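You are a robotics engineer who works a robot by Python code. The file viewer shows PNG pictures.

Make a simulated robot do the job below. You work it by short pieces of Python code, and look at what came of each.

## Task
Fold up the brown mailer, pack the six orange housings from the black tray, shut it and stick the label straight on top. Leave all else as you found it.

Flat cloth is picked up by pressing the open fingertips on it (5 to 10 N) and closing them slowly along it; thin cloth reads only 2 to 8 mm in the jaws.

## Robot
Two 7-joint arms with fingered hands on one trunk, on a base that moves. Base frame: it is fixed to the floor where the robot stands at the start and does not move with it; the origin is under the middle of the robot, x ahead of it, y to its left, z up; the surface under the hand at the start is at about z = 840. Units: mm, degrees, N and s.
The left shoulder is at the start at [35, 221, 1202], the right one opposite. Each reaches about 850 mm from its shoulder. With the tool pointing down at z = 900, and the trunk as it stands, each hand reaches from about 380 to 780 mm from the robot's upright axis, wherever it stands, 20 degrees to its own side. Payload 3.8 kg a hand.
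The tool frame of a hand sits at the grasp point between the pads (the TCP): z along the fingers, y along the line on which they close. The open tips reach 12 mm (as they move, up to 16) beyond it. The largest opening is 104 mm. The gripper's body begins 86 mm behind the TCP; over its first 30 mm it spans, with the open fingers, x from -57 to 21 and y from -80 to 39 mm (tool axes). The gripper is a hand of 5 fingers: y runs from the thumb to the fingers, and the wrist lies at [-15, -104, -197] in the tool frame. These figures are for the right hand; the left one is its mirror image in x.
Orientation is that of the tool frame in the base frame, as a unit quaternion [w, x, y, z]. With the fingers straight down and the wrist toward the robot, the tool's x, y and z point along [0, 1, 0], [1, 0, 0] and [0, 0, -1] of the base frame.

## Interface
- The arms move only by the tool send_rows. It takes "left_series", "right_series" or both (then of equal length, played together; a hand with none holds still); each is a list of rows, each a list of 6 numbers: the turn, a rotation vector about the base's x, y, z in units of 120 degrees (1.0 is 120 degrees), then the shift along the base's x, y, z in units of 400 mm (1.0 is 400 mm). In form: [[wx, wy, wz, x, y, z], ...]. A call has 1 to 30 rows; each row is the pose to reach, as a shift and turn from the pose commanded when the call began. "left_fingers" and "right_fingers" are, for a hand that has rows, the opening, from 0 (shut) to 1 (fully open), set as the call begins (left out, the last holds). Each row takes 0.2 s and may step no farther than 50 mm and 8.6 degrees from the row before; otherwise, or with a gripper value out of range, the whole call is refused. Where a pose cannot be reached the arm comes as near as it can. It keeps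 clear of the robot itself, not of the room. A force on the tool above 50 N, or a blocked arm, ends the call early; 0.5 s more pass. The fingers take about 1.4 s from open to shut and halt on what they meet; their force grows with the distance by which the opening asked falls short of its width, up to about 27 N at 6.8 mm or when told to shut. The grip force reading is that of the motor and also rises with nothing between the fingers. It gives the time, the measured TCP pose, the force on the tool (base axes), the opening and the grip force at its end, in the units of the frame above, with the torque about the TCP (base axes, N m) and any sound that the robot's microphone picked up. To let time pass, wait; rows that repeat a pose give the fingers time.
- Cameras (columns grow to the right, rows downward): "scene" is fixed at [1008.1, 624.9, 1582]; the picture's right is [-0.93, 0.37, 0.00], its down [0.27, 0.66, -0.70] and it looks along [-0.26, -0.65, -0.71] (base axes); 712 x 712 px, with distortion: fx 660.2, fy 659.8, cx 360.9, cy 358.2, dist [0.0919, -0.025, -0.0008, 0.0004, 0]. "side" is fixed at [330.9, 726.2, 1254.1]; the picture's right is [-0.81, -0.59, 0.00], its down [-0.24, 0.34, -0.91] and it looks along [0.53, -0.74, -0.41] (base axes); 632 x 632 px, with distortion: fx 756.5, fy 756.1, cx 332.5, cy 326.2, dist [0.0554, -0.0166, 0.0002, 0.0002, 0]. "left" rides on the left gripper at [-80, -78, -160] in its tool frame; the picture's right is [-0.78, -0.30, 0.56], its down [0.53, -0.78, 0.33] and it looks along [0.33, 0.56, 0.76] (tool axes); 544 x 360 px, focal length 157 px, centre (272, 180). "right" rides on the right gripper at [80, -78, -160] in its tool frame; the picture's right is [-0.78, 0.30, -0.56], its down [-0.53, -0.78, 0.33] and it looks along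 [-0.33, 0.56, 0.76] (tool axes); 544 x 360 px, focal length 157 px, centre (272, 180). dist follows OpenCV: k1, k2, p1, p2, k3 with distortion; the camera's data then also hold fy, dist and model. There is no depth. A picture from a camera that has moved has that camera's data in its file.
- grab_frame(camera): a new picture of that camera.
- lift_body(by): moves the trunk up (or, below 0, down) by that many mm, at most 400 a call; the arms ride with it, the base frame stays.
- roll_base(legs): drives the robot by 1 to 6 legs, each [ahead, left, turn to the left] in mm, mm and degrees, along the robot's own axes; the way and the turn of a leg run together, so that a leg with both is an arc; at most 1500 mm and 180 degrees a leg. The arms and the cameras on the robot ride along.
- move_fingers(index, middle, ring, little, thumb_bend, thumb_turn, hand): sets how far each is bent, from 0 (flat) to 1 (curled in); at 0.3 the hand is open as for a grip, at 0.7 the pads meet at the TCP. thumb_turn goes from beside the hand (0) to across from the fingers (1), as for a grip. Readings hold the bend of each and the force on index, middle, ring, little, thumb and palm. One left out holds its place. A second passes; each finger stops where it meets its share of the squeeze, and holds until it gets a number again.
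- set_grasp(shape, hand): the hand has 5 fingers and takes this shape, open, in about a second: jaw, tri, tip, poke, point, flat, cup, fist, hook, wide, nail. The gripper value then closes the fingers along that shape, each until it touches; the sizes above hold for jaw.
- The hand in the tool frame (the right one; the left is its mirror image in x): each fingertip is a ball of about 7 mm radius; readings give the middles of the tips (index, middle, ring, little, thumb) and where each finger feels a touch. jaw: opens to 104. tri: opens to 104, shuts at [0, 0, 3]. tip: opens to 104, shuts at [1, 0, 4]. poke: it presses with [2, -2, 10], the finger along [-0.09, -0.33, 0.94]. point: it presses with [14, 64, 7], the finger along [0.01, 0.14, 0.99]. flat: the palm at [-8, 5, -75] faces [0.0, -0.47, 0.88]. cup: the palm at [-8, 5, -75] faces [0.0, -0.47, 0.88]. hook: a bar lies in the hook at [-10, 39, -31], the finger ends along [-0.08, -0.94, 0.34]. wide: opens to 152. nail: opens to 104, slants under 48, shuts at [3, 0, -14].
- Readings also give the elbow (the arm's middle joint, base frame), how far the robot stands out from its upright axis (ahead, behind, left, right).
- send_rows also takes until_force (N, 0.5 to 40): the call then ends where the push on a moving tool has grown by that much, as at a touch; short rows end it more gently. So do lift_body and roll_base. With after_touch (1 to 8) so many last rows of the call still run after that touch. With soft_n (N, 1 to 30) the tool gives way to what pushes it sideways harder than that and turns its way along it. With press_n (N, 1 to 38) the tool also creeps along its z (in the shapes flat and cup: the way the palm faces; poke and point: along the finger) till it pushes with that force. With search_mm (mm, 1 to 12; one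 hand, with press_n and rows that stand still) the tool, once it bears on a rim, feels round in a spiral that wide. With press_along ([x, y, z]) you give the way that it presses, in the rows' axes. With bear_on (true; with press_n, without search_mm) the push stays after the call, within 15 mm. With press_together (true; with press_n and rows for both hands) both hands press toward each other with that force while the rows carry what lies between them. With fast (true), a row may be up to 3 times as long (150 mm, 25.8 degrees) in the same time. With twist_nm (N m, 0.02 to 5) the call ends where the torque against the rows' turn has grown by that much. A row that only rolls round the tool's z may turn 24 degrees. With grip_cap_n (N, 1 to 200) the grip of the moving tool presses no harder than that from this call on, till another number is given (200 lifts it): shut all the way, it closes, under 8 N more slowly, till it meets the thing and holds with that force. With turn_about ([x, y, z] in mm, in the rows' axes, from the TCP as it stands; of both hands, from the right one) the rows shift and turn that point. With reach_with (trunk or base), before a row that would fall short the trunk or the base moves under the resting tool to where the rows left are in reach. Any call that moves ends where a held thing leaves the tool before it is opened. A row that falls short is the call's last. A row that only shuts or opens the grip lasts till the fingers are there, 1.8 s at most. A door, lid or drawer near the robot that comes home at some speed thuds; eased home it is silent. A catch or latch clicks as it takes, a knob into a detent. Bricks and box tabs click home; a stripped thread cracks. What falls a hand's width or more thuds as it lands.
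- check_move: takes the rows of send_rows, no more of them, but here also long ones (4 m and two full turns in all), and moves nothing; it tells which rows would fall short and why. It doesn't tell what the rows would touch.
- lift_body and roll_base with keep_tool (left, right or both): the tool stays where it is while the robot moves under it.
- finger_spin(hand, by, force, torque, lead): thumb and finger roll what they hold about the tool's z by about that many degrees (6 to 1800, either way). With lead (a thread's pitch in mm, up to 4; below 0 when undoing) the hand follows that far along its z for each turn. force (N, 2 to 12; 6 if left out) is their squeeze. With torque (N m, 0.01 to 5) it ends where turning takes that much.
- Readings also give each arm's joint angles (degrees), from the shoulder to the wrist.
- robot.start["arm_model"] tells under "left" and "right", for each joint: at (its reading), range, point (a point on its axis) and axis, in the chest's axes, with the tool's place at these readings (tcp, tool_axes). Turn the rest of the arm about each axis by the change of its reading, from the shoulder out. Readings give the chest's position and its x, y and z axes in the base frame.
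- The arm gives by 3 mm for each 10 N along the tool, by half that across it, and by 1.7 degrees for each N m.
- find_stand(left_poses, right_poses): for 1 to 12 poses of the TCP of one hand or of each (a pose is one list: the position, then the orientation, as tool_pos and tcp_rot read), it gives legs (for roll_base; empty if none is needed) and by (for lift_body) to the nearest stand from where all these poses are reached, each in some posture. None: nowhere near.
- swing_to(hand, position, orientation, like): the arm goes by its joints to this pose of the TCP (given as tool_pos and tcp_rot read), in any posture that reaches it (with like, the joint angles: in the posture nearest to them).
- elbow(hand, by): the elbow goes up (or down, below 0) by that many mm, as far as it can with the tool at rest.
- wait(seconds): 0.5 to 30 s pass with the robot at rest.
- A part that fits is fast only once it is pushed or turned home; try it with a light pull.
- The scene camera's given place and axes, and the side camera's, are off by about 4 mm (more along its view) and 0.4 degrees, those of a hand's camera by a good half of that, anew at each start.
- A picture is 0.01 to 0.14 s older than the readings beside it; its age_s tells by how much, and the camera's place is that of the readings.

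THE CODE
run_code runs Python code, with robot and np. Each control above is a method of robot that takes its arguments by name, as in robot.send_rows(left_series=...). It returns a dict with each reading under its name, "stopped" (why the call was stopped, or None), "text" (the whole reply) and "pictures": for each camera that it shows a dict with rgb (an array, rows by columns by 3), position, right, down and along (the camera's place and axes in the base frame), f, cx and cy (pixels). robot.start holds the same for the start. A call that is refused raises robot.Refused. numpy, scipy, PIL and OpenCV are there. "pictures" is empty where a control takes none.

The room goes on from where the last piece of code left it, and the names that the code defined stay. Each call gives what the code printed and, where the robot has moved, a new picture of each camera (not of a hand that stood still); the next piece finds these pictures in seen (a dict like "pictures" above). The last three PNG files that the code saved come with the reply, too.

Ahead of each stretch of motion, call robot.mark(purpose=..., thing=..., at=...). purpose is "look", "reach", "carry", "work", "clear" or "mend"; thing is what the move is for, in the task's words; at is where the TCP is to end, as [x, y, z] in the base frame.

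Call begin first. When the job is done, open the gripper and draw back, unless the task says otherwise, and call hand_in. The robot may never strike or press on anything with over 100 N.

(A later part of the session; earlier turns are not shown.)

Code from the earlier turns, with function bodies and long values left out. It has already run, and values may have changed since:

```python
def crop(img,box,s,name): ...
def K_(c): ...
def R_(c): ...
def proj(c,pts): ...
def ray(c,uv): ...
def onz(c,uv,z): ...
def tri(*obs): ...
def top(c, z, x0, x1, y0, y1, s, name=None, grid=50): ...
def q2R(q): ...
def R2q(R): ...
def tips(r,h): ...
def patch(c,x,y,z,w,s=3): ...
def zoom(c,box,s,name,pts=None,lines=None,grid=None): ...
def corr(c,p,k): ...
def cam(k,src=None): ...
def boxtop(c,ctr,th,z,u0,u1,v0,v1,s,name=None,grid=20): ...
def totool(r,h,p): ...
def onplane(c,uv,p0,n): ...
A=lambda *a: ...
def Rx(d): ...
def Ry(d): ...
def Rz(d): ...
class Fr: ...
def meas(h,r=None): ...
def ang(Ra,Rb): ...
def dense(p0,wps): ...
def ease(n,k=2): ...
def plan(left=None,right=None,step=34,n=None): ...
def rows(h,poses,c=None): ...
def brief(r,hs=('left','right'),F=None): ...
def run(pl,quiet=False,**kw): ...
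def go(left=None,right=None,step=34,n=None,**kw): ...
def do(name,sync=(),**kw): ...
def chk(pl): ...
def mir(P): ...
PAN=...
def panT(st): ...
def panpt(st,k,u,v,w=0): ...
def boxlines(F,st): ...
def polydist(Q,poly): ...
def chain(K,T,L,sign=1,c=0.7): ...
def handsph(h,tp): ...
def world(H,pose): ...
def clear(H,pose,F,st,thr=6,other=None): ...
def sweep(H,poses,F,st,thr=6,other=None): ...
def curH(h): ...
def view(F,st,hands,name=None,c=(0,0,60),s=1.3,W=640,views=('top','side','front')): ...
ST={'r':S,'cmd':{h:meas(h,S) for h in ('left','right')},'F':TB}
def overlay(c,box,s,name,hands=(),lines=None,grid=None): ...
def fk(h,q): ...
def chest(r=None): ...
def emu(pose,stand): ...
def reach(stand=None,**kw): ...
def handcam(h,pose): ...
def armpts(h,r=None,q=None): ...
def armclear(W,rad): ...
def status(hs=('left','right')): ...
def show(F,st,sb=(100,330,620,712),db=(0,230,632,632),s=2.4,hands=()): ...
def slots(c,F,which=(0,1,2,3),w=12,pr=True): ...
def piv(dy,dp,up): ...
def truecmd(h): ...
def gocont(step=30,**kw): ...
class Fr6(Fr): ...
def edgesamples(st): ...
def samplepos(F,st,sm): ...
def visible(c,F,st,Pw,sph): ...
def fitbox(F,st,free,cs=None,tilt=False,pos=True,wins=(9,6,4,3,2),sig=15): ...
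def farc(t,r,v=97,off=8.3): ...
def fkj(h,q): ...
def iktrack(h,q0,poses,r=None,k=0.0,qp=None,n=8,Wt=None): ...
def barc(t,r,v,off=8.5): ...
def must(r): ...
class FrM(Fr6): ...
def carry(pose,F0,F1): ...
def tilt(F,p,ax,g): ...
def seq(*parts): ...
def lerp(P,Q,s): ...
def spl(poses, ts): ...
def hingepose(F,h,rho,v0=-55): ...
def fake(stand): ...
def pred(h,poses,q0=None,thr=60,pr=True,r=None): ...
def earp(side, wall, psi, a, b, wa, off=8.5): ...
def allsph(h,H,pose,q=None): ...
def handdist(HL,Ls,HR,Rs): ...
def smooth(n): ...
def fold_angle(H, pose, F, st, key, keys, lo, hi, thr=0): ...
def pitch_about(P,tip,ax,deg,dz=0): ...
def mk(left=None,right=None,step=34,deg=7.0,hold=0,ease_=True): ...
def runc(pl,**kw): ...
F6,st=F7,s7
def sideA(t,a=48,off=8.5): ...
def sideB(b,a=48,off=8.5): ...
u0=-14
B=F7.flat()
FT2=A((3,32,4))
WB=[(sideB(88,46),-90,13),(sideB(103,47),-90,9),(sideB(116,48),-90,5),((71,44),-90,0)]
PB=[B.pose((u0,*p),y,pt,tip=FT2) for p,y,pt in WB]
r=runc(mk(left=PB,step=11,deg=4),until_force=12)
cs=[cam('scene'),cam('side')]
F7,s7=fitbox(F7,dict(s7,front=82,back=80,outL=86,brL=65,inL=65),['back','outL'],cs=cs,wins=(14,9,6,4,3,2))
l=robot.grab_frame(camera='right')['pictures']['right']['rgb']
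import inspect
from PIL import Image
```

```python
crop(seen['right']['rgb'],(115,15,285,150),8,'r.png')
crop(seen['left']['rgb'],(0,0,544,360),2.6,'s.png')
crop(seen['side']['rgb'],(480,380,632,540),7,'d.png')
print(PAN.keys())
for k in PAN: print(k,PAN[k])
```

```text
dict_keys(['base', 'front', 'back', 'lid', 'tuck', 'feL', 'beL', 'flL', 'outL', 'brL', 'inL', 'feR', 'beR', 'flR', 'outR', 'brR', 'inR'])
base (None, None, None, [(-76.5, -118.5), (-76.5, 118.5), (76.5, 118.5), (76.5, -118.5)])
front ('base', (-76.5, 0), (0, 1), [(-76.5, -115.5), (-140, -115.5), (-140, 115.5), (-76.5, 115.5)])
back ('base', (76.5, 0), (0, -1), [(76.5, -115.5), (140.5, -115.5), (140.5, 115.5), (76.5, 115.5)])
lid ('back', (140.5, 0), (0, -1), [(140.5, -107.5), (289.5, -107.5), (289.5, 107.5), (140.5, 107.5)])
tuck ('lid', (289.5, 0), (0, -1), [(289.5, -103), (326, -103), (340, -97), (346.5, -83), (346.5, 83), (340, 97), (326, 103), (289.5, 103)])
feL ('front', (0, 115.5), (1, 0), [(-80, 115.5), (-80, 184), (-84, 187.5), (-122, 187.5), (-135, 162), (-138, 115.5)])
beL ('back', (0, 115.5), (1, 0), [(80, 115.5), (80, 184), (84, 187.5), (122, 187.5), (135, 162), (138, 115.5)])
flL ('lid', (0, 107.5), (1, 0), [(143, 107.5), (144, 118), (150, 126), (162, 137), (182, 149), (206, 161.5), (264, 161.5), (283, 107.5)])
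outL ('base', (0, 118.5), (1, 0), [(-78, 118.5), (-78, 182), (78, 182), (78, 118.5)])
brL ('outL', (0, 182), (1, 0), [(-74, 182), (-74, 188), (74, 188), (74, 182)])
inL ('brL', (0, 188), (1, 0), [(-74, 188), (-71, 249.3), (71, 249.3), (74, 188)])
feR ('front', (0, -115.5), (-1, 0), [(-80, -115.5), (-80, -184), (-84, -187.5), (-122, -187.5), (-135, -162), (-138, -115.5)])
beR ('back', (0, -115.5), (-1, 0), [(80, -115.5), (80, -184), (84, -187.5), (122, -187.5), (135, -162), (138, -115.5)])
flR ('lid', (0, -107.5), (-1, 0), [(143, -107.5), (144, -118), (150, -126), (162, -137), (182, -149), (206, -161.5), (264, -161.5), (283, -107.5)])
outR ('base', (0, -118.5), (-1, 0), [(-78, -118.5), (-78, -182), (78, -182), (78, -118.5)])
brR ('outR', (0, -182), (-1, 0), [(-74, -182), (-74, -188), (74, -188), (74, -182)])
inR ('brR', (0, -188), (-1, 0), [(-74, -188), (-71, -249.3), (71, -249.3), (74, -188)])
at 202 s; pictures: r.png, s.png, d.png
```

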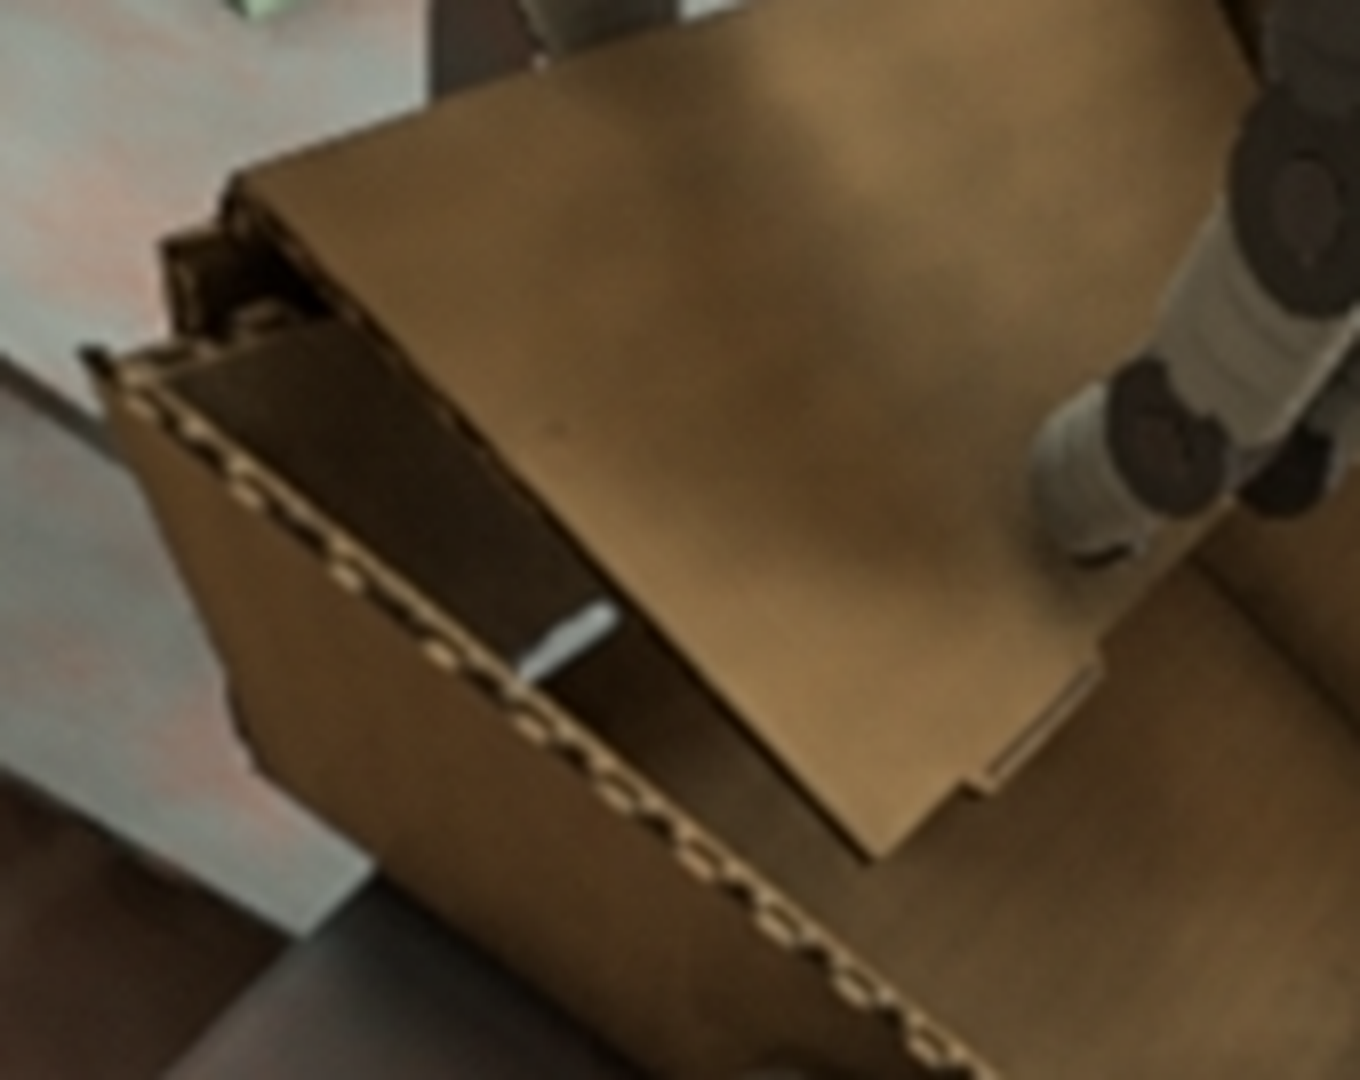

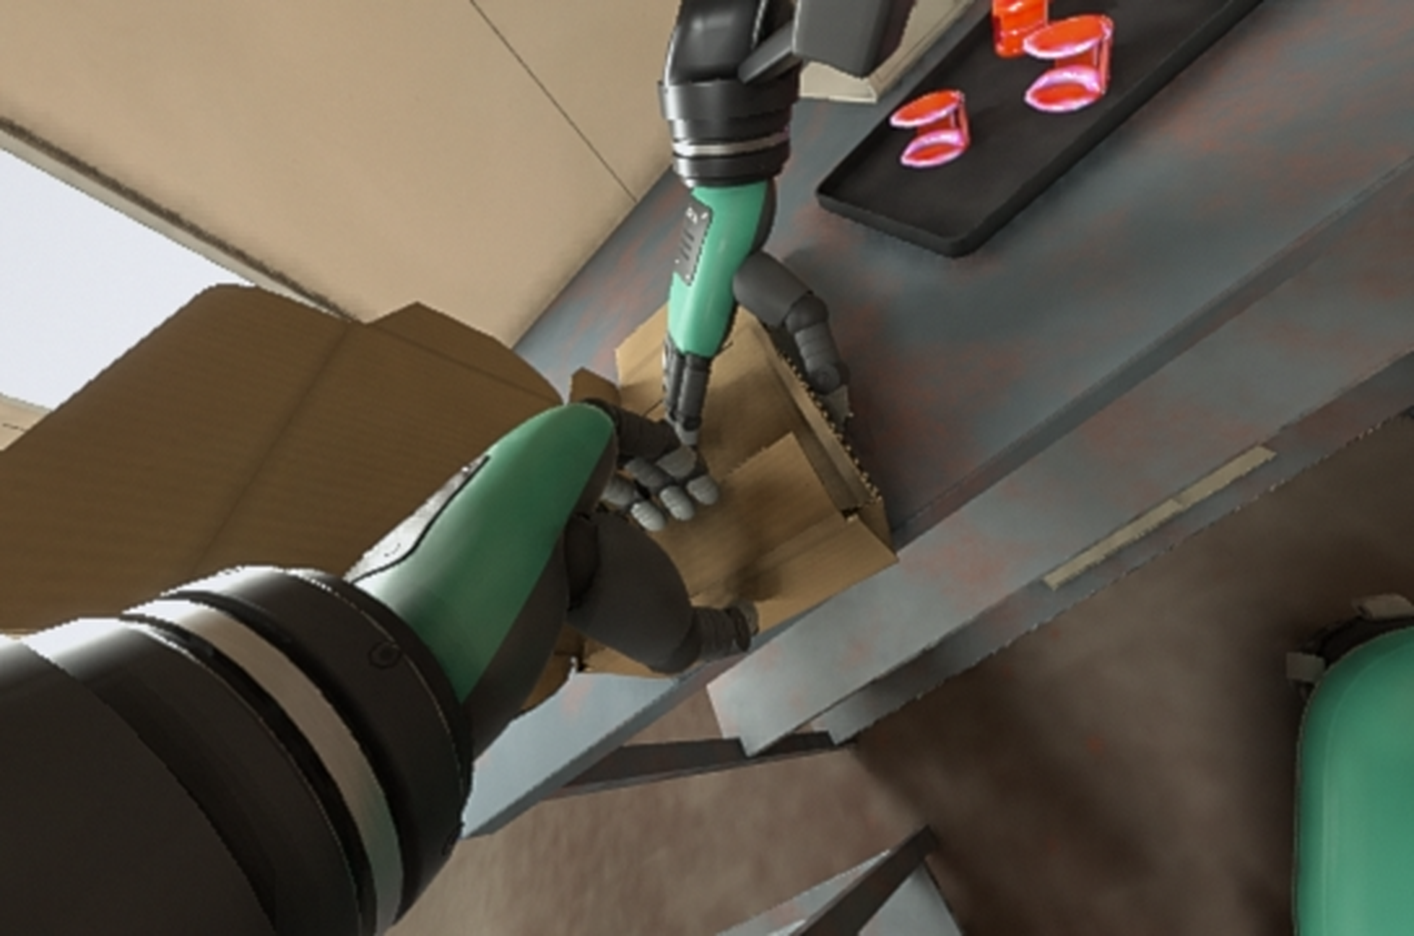

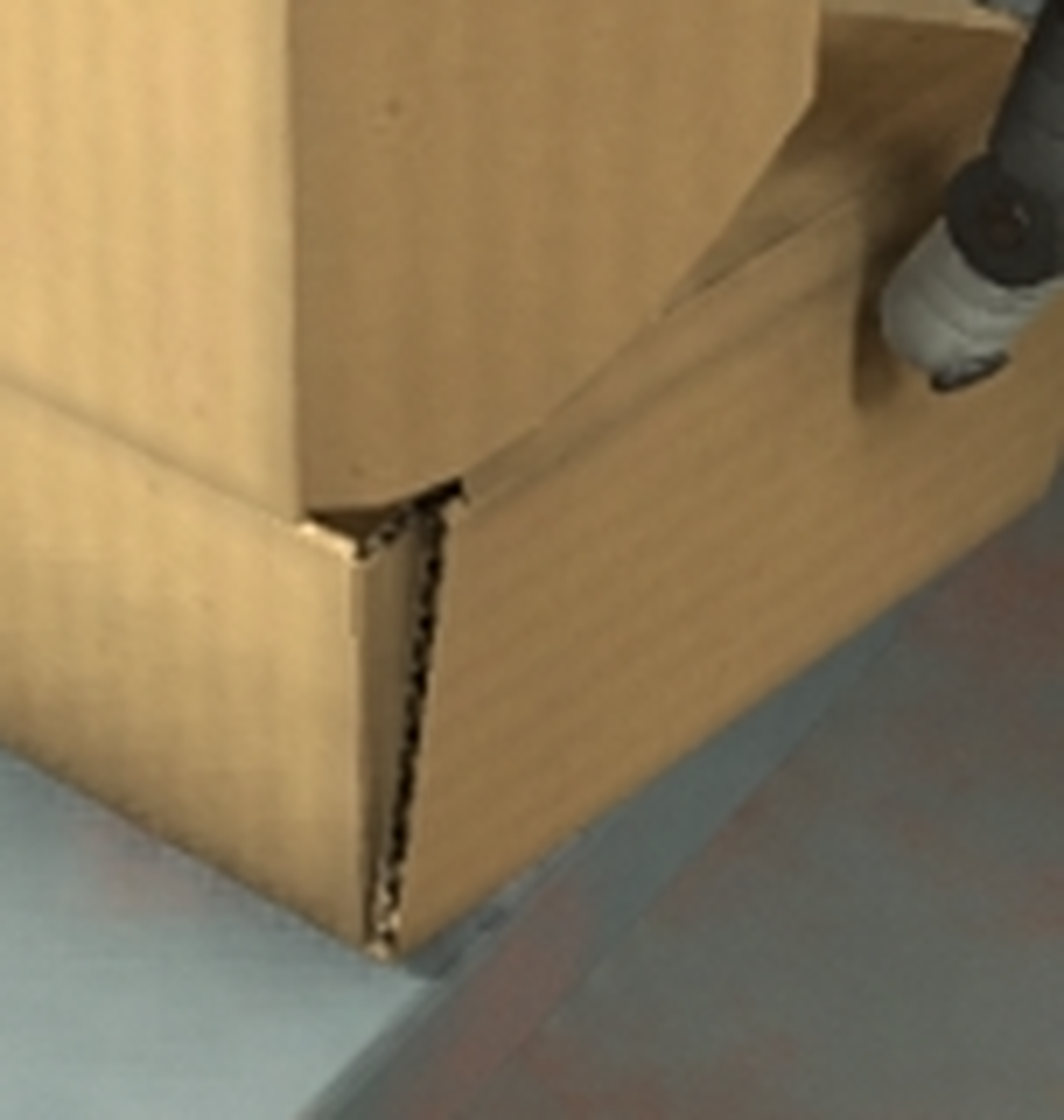

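```python
print(B.o,B.th)
s7=dict(st); s7.update(front=78,back=79,lid=0,tuck=-2,flL=37,beL=88,feL=91,outL=90,brL=40,inL=64)
def ov(c,box,s,name,F,stt,keys,col=None):
    from PIL import ImageDraw
    im=Image.fromarray(c['rgb']).crop(box); im=im.resize((int(im.width*s),int(im.height*s)),Image.BICUBIC)
    d=ImageDraw.Draw(im)
    cols=['red','lime','cyan','yellow','magenta','white','orange','blue']
    for i,k in enumerate(keys):
        pts=PAN[k][3]
        P=[]
        for a,b in zip(pts,pts[1:]+pts[:1]):
            for t in np.linspace(0,1,8):
                q=np.array(a)*(1-t)+np.array(b)*t
                P.append(F.p(panpt(k,q,stt)))
        uv=np.array([proj(c,p) for p in P])
        uv=(uv+0.5-np.array(box[:2]))*s
        d.line([tuple(x) for x in uv],fill=cols[i%8],width=1)
    im.save(name)
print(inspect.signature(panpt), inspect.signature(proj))
try:
    ov(seen['right'],(115,0,300,150),7,'r.png',B,s7,['front','feL','outL','brL','inL','beL','back','flL'])
    ov(seen['side'],(480,380,632,540),7,'d.png',B,s7,['front','feL','outL','brL','inL','beL','back','flL'])
    ov(seen['left'],(200,130,370,280),7,'s.png',B,s7,['front','feL','outL','brL','inL','beL','back','flL'])
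except Exception as e:
    import traceback; traceback.print_exc()
```

```text
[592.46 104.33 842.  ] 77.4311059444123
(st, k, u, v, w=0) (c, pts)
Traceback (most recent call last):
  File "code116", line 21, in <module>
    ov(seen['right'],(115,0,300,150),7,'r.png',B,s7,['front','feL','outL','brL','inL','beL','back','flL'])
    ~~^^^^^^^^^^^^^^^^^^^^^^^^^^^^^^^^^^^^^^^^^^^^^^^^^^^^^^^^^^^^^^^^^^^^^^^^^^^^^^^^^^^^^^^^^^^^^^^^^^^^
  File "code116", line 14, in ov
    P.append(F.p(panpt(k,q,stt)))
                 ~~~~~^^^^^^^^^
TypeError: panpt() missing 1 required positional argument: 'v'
at 202 s; pictures: none, as the robot has not moved
```

```python
def ov(c,box,s,name,F,stt,keys,pts3=()):
    from PIL import ImageDraw
    im=Image.fromarray(c['rgb']).crop(box); im=im.resize((int(im.width*s),int(im.height*s)),Image.BICUBIC)
    d=ImageDraw.Draw(im)
    cols=['red','lime','cyan','yellow','magenta','white','orange','blue']
    for i,k in enumerate(keys):
        pts=PAN[k][3]
        P=[]
        for a,b in zip(pts,pts[1:]+pts[:1]):
            for t in np.linspace(0,1,8):
                q=np.array(a)*(1-t)+np.array(b)*t
                P.append(F.p(panpt(stt,k,q[0],q[1])))
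        uv=np.array(proj(c,np.array(P)))
        uv=(uv+0.5-np.array(box[:2]))*s
        d.line([tuple(x) for x in uv],fill=cols[i%8],width=1)
    for p in pts3:
        uv=(np.array(proj(c,np.array([p])))[0]+0.5-np.array(box[:2]))*s
        d.ellipse([uv[0]-3,uv[1]-3,uv[0]+3,uv[1]+3],outline='red')
    im.save(name)
ov(seen['right'],(115,0,300,150),7,'r.png',B,s7,['front','feL','outL','brL','inL','beL','back','flL'])
ov(seen['side'],(480,380,632,540),7,'d.png',B,s7,['front','feL','outL','brL','inL','beL','back','flL'])
ov(seen['left'],(200,130,370,280),7,'s.png',B,s7,['front','feL','outL','brL','inL','beL','back','flL'])
```

```text
at 202 s; pictures: r.png, d.png, s.png
```

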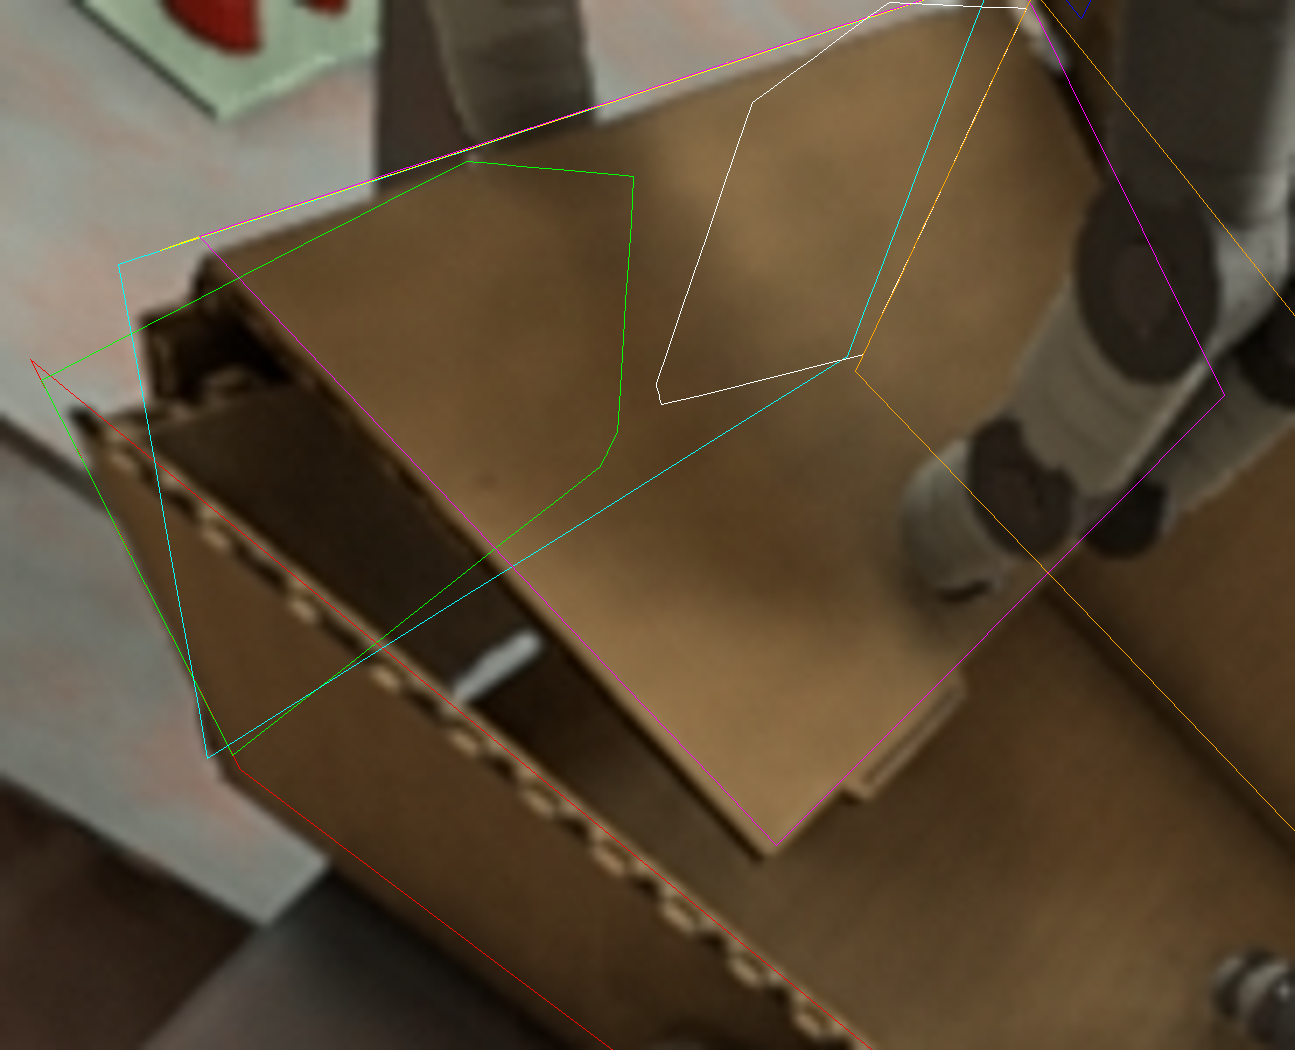

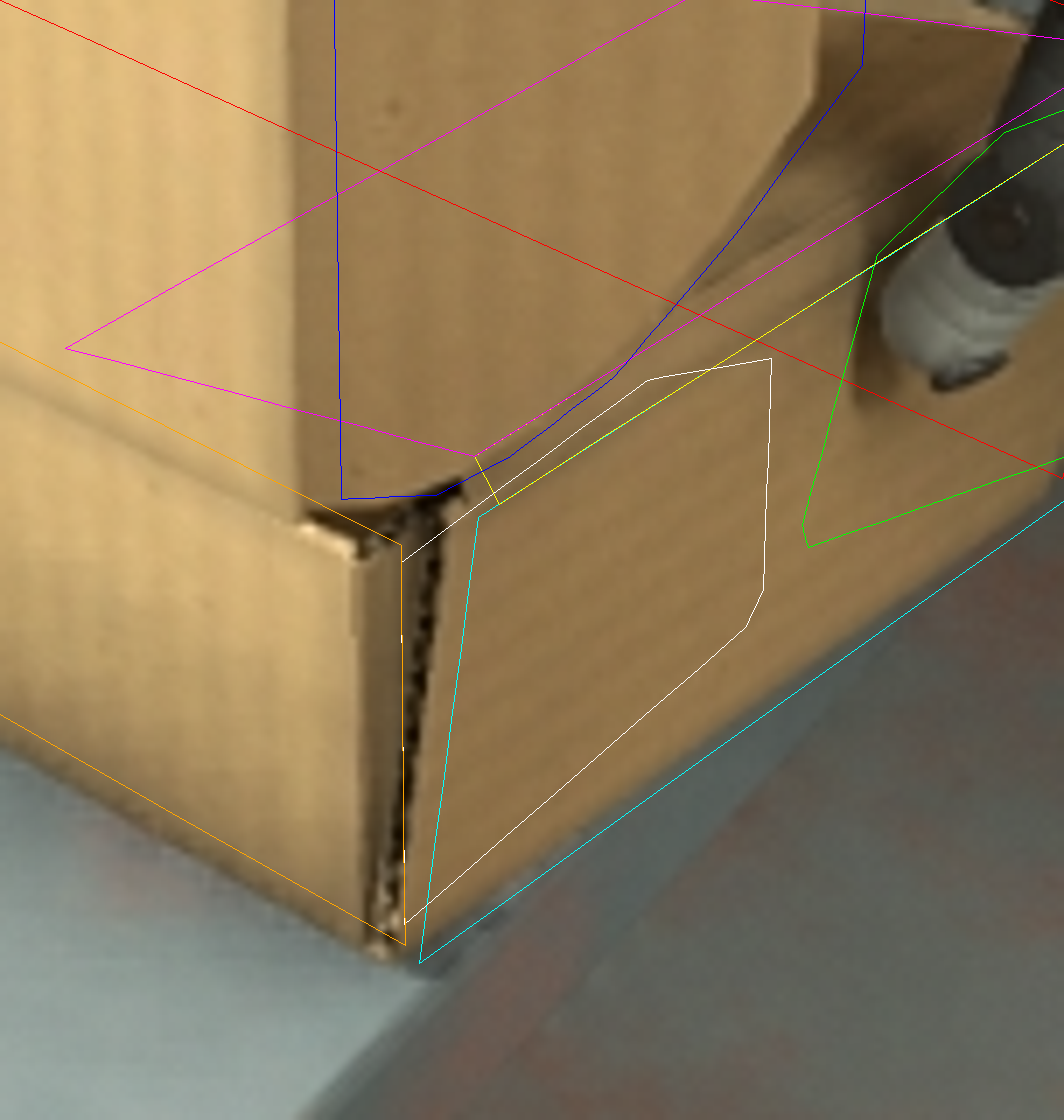

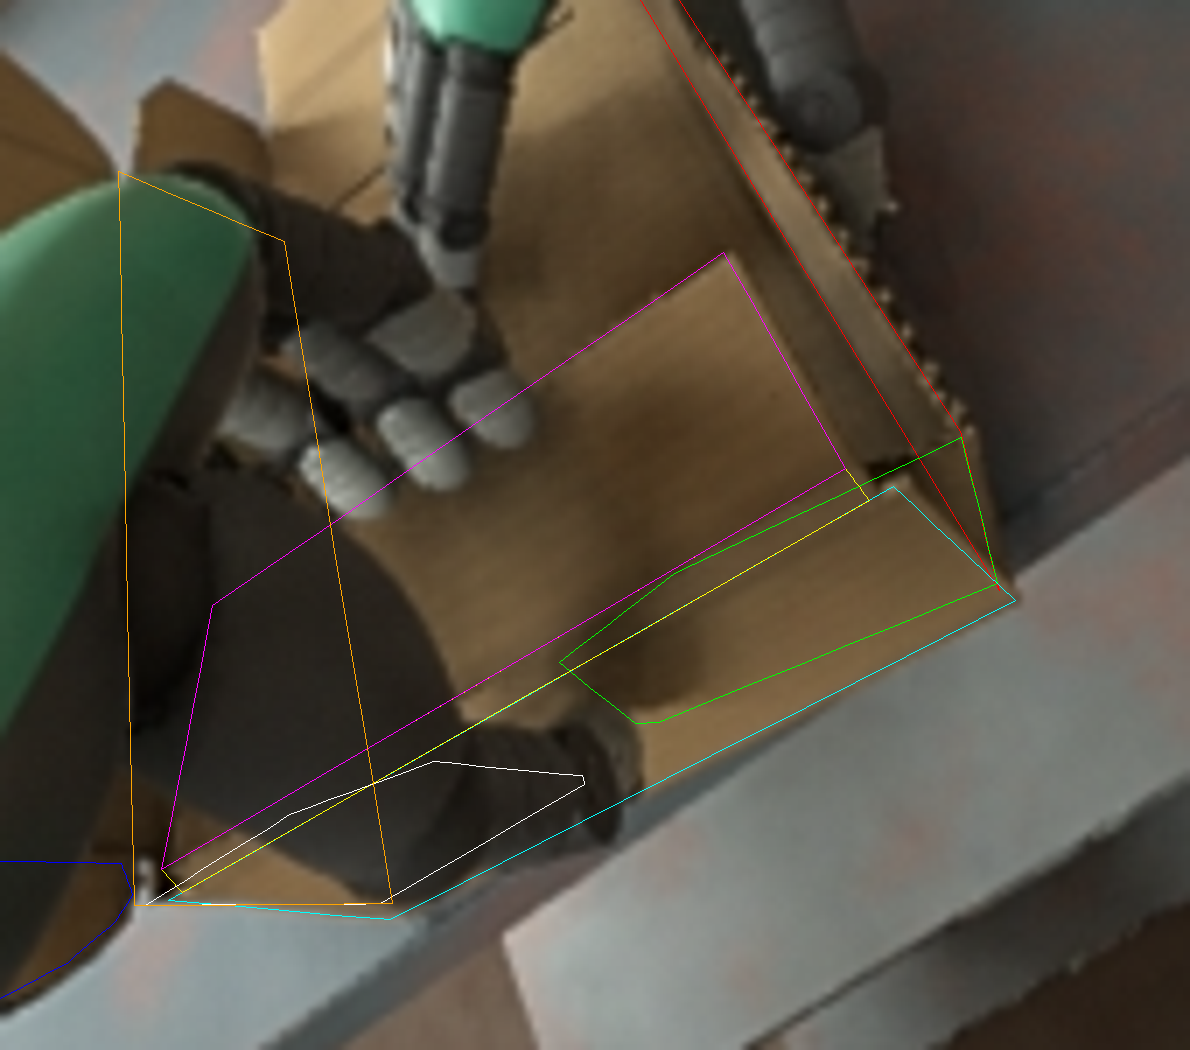

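```python
Fn,sn=fitbox(B,s7,['front','back','lid','tuck','flL','beR','feR'])
print(Fn.o,Fn.th,{k:round(float(v),1) for k,v in sn.items()})
print('old',B.o,B.th, 'delta in B',B.inv(Fn.o))
for h in ['left','right']:
    print(h,np.round([Fn.inv(p) for p in tips(ST['r'],h)],1))
for b in [95,104,110,116,125,135,150,165,175]: print(b,np.round(sideB(b,48),1))
ov(seen['side'],(480,380,632,540),7,'d.png',Fn,sn,['front','feL','outL','brL','inL','beL','back','flL'])
ov(seen['right'],(115,0,300,150),7,'r.png',Fn,sn,['front','feL','outL','brL','inL','beL','back','flL'])
for h in ['left','right']:
    print(h,ST['cmd'][h], meas(h) if callable(meas) else None)
```

```text
Fr6([592.6, 103.2, 842.0, 77.5, 0.0, 0.0]) {'front': 81.7, 'back': 77.0, 'lid': 2.1, 'tuck': -2.9, 'flL': 33.9, 'beR': -2.8, 'feR': -5.4} med 0.15 n 400
[592.59 103.16 842.  ] 77.49180423928613 {'front': 81.7, 'feL': 91.0, 'feR': -5.4, 'back': 77.0, 'lid': 2.1, 'flL': 33.9, 'tuck': -2.9, 'beR': -2.8, 'beL': 88.0, 'outL': 90.0, 'brL': 40.0, 'inL': 64.0}
old [592.46 104.33 842.  ] 77.4311059444123 delta in B [-1.11 -0.39  0.  ]
left [[-23.   64.9  64.2]
 [ -5.6  64.1  64.2]
 [ 11.8  62.7  69.1]
 [ 26.2  62.3  82.1]
 [-16.3 127.7  58.2]]
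right [[ 16.9 -19.4  10.3]
 [ 28.6 -39.8   4.3]
 [ 17.3 -62.5   5.3]
 [  3.2 -86.2  23.5]
 [-91.4  46.9  30.6]]
95 [65.5 72.8]
104 [65.1 64.8]
110 [65.6 59.5]
116 [66.5 54.3]
125 [69.  46.7]
135 [73.  38.9]
150 [81.3 28.7]
165 [91.9 21.1]
175 [99.9 17.7]
left (array([495.2, 107.7, 907.1]), array([[ 0.23,  0.97,  0.11],
       [ 0.97, -0.23, -0.02],
       [ 0.01,  0.11, -0.99]])) (array([495.2, 107.7, 907.1]), array([[ 0.23,  0.97,  0.11],
       [ 0.97, -0.23, -0.02],
       [ 0.01,  0.11, -0.99]]))
right (array([609.58,   7.92, 821.26]), array([[-0.99,  0.13, -0.03],
       [ 0.14,  0.98, -0.16],
       [ 0.01, -0.16, -0.99]])) (array([612.6,  17.1, 834.7]), array([[-0.99,  0.14,  0.  ],
       [ 0.14,  0.99, -0.08],
       [-0.01, -0.08, -1.  ]]))
at 202 s; pictures: d.png, r.png
```

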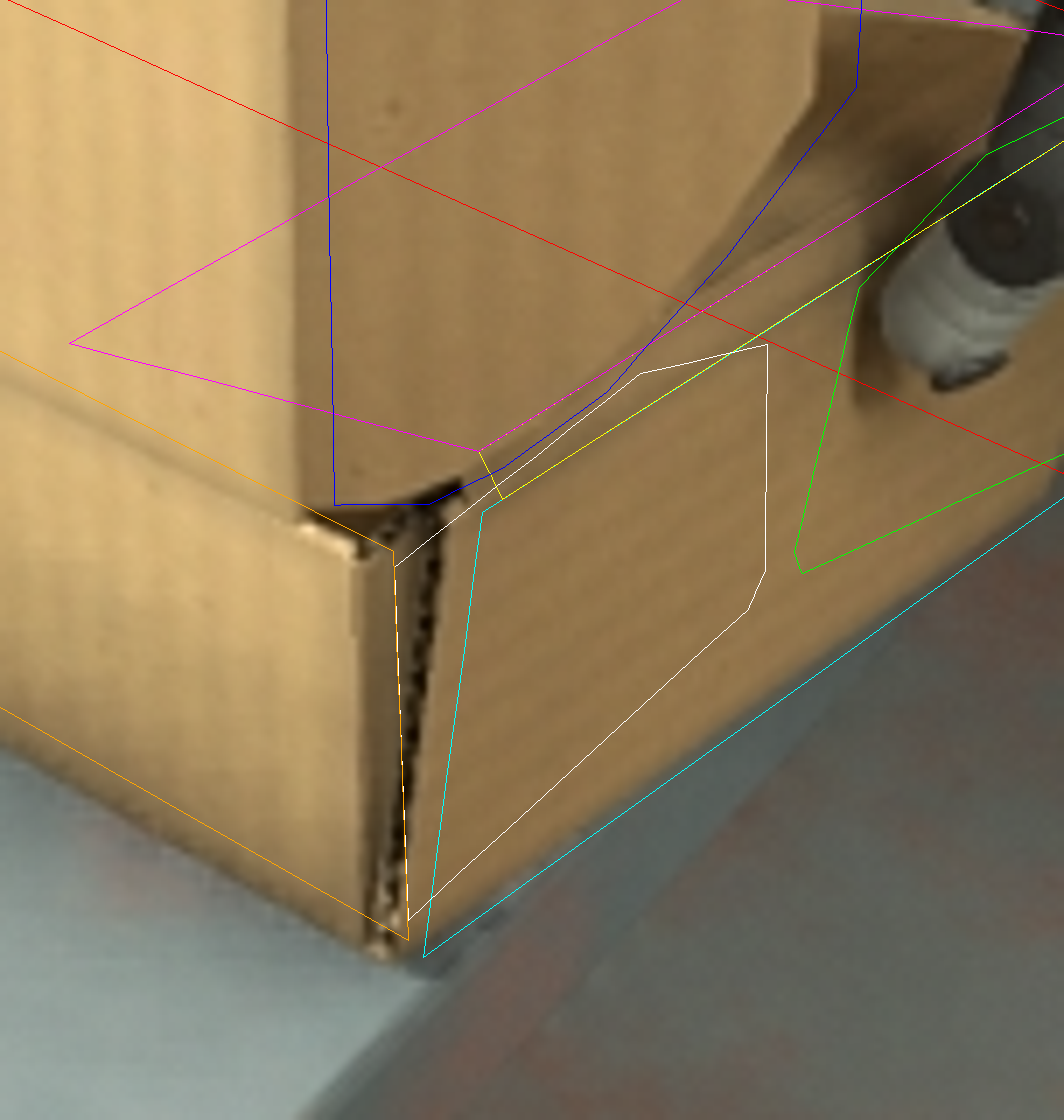

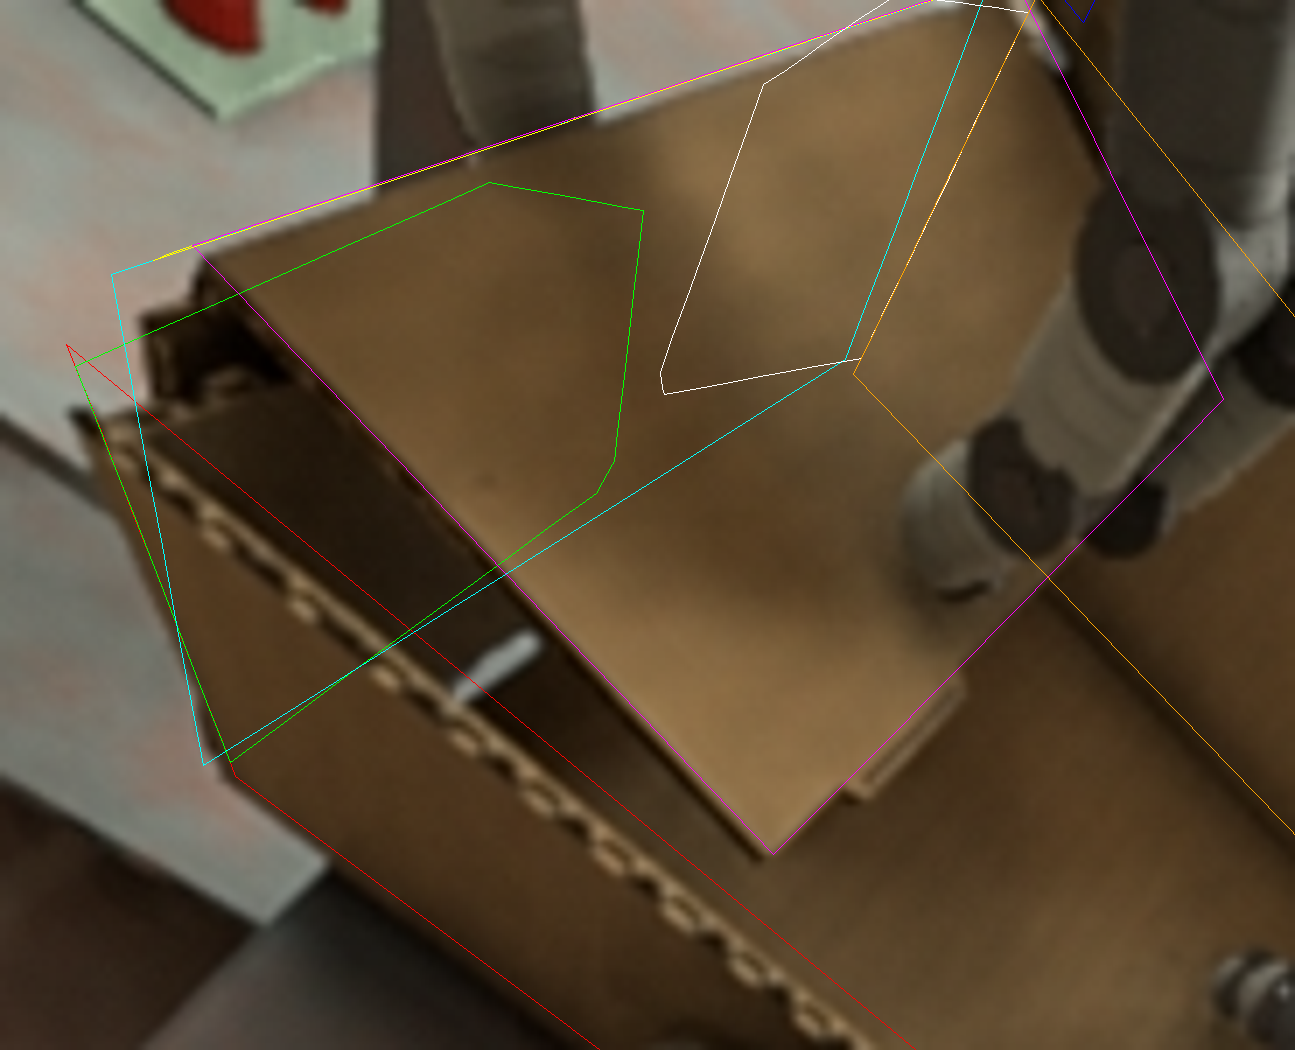

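```python
B=Fn.flat() if hasattr(Fn,'flat') else Fn
print(truecmd('right'))
print(ST['cmd']['right'])
import dis
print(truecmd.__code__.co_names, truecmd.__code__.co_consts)
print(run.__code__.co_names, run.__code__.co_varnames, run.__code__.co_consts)
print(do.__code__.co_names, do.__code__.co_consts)
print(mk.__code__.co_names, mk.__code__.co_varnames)
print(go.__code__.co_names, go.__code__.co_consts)
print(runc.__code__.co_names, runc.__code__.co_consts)
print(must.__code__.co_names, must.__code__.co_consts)
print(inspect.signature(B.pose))
```

```text
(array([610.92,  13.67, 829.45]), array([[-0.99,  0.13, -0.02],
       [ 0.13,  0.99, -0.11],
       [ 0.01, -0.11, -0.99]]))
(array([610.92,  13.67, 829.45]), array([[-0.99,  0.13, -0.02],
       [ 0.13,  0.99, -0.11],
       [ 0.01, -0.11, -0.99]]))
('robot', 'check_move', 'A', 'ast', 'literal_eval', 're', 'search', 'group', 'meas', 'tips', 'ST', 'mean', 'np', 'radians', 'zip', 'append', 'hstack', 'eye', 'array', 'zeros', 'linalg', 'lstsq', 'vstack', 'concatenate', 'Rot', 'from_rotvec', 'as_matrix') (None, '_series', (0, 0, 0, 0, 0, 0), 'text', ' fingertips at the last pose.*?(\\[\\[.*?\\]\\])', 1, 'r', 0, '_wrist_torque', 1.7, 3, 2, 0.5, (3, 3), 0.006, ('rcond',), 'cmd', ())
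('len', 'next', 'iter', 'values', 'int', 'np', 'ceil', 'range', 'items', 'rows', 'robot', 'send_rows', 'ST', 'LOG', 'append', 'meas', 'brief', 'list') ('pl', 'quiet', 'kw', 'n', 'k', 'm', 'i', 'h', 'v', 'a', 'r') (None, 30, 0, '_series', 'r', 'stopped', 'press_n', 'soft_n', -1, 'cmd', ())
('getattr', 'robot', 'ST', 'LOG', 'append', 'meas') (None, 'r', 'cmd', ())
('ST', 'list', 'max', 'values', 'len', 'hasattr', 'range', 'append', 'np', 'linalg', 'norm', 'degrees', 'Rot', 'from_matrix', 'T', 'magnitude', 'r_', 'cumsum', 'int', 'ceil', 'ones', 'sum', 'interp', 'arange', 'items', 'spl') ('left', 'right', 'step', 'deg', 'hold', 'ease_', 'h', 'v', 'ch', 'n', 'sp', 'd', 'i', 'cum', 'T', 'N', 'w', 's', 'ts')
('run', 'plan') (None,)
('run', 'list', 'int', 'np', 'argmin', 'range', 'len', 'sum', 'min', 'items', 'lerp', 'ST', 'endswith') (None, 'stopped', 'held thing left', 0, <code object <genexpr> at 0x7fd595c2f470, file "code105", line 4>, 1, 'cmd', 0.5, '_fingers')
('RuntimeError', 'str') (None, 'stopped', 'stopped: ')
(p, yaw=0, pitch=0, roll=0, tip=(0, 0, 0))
at 202 s; pictures: scene, side
```

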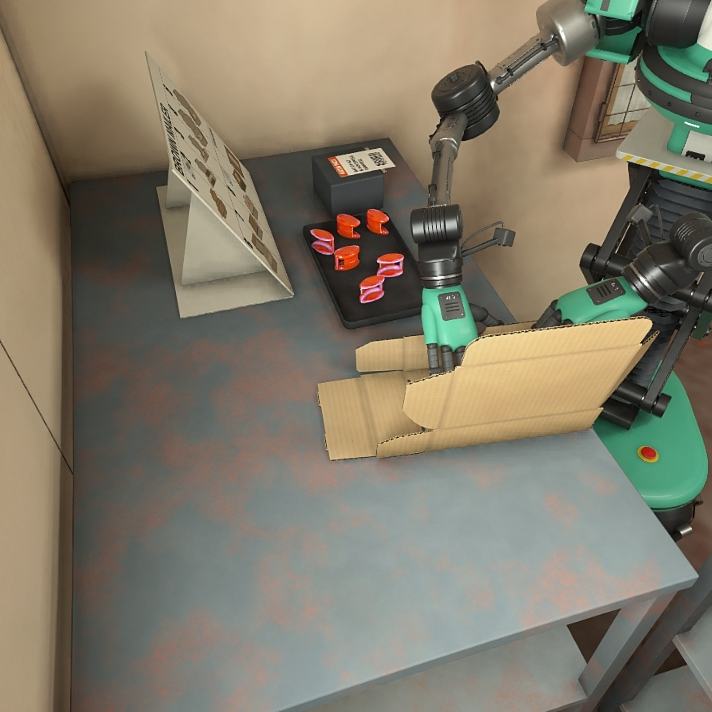

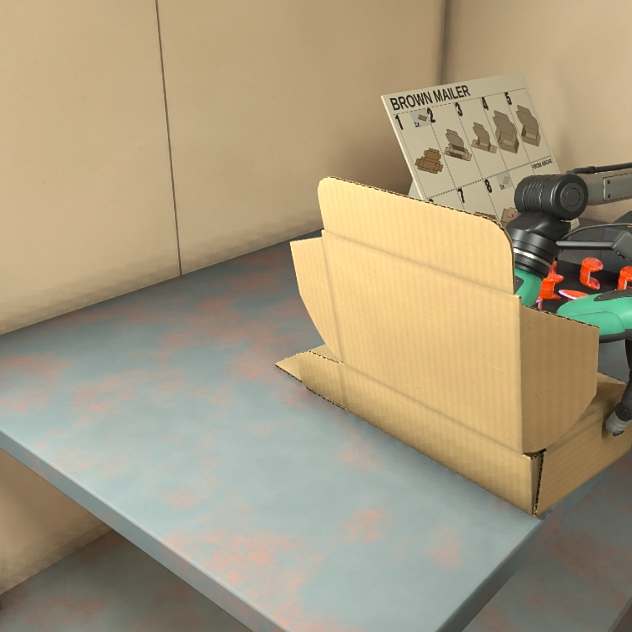

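```python
p,R=ST['cmd']['right']
robot.mark(purpose='work',thing='brown mailer: hold base and front wall',at=[float(x) for x in p+A([0,0,-8])])
r=run(mk(right=[(p+A([0,0,-8]),R)],step=5))
r=do('move_fingers',hand='right',thumb_bend=0.64)
print(r['right_force'],r['right_bend'],r['right_finger forces'],r['left_force'])
print(np.round([B.inv(p) for p in tips(r,'right')],1))
c=robot.grab_frame(camera='right'); c=c['pictures']['right'] if 'pictures' in c else c
crop(c['rgb'],(115,0,300,150),7,'r.png')
```

```text
t 203.0 stopped: stopped in row 2 (right hand): the held thing left the tool; the commanded pose is now the measured one
  right tcp [-80.   -38.37  -3.6 ] err [0. 0. 0.] 0.0deg F [1.03 1.36 3.3 ] gap 113.5 ff [0.0, 4.4, 0.1, 0.0, 1.1, 0.1] elb [-475.   65.  222.]
   left_touch : [None, [7.0, 28.5, 10.9], None, None, None]
   right_touch : [None, [-11.4, 102.9, -11.2], None, None, [83.9, -2.2, -41.1]]
   right joints allow a turn about the tool's z of : [100.0, -40.0]
   stops so far : 2
   stopped in row 2 (right hand) : the held thing left the tool; the commanded pose is now the measured one
[-0.8, 0.0, 2.8] [0.0, 0.0, 0.0, 0.0, 0.43, 0.24] [0.0, 2.8, 0.0, 0.0, 0.3, 0.0] [0.9, 0.9, 2.1]
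[[ 16.6 -20.6  12.3]
 [ 27.8 -41.    5.7]
 [ 22.5 -63.4  11.2]
 [  2.8 -87.3  25.4]
 [-88.8  45.1  31.8]]
at 204 s; pictures: scene, right, side, r.png
```

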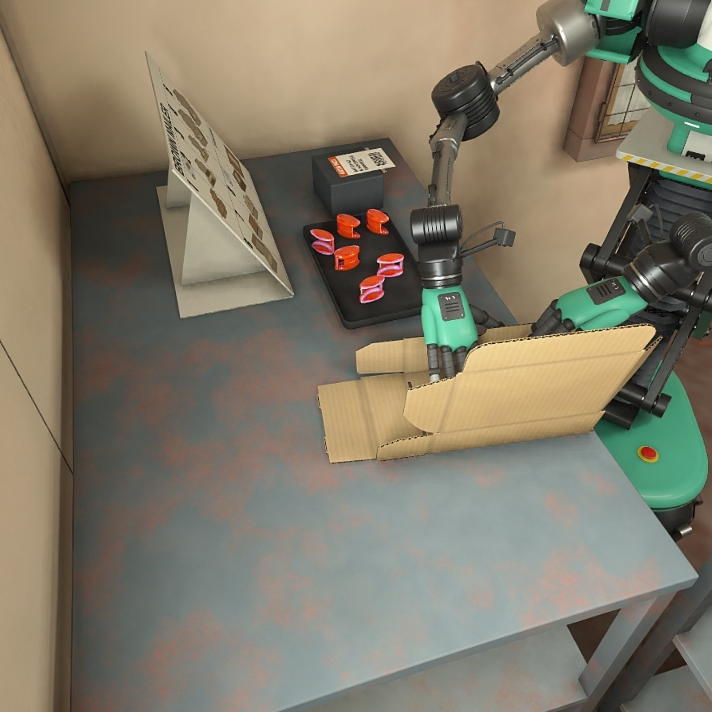

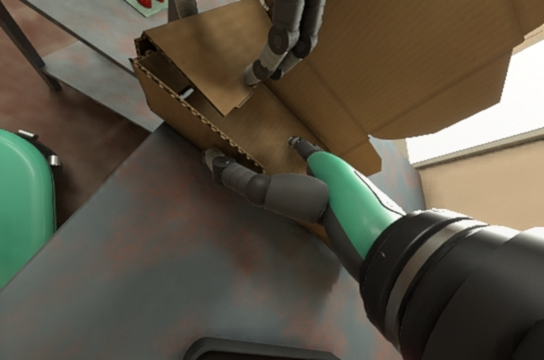

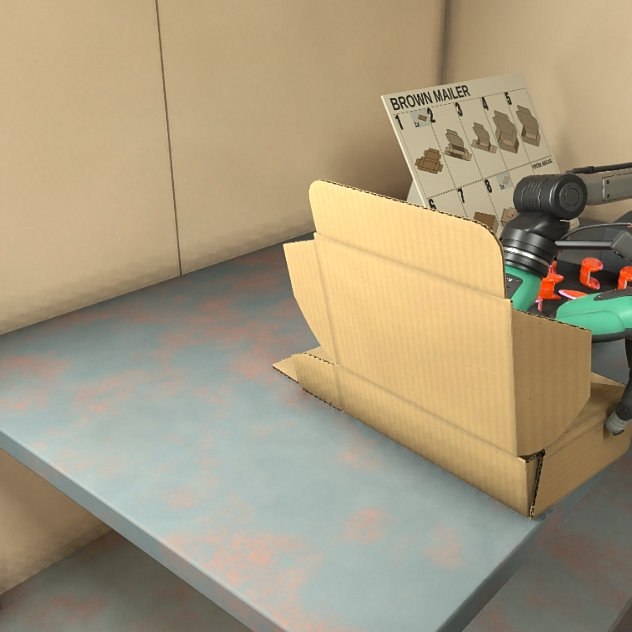

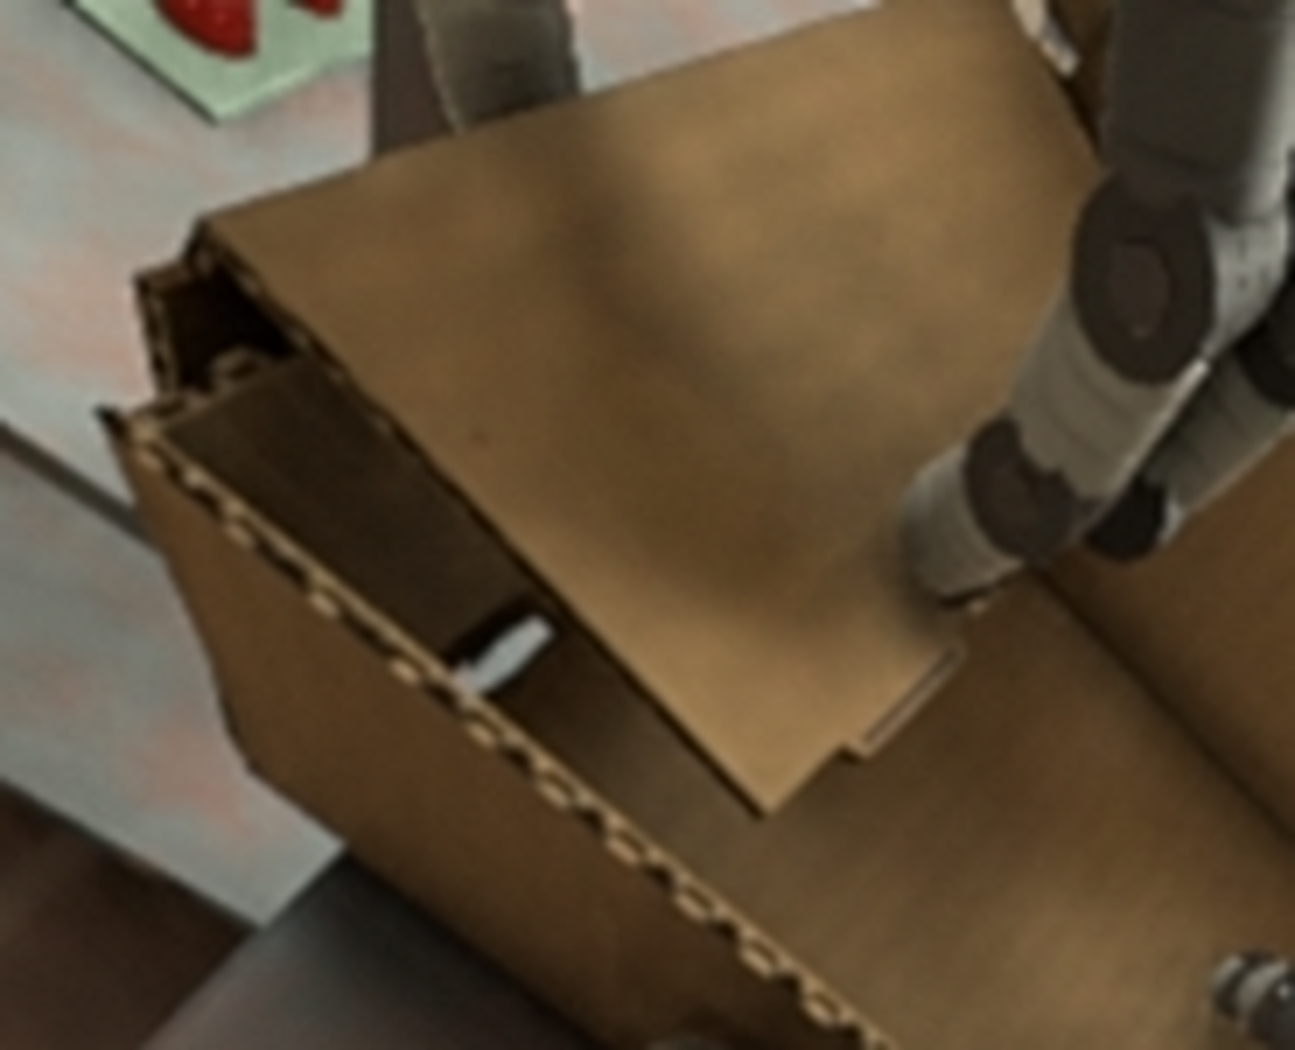

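```python
print(truecmd('right')[0],meas('right')[0])
p,R=ST['cmd']['right']
r=runc(mk(right=[(p+A([0,0,-11]),R)],step=5))
print(r['right_force'],r['right_bend'],r['right_finger forces'],r['left_force'])
print(np.round([B.inv(p) for p in tips(r,'right')],1))
print(np.round([B.inv(p) for p in tips(r,'left')],1))
def grab(k):
    c=robot.grab_frame(camera=k); return c['pictures'][k] if 'pictures' in c else c
c=grab('right')
crop(c['rgb'],(115,0,300,150),7,'r.png')
```

```text
[613.    16.32 834.97] [613.4  16.6 836.7]
t 205.6 stopped: stopped in row 4 (right hand): the held thing left the tool; the commanded pose is now the measured one
  right tcp [-81.15 -39.65  -9.2 ] err [0. 0. 0.] 0.0deg F [-0.18  0.37  3.7 ] gap 107.3 ff [0.0, 3.3, 0.0, 0.1, 0.6, 0.0] elb [-477.   65.  223.]
   left_touch : [None, [6.8, 30.9, 10.7], None, None, [0.4, -25.2, 2.9]]
   right_touch : [None, [-11.3, 107.7, -16.5], None, None, [80.7, 3.9, -38.9]]
   right joints allow a turn about the tool's z of : [100.0, -40.0]
   stops so far : 2
   stopped in row 4 (right hand) : the held thing left the tool; the commanded pose is now the measured one
t 206.8 stopped: None
  right tcp [-79.77 -40.78 -13.  ] err [ 1.66 -1.58  5.03] 1.3deg F [-1.95  0.49  8.4 ] gap 106.8 ff [2.1, 0.0, 5.7, 0.0, 0.9, 0.0] elb [-471.   69.  220.]
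   left_touch : [None, [6.9, 31.4, 12.5], None, None, [1.3, -25.9, 2.8]]
   right_touch : [[11.4, 97.2, -21.2], None, [-33.1, 98.8, -20.6], None, [81.2, 4.9, -38.4]]
   right joints allow a turn about the tool's z of : [90.0, -40.0]
   stops so far : 2
[-0.9, -1.8, 8.4] [0.0, 0.0, 0.0, 0.0, 0.37, 0.24] [2.1, 0.0, 5.7, 0.0, 0.9, 0.0] [0.1, -0.5, 1.4]
[[ 18.7 -21.2   7.6]
 [ 35.2 -45.4   9.4]
 [ 24.1 -65.4   7. ]
 [  3.4 -88.9  19.2]
 [-85.3  41.1  22.4]]
[[-24.3  64.1  64.7]
 [ -6.7  63.8  66.2]
 [ 11.4  62.7  70.1]
 [ 25.8  62.3  83.1]
 [-17.1 128.7  58.2]]
at 207 s; pictures: scene, right, side, r.png
```

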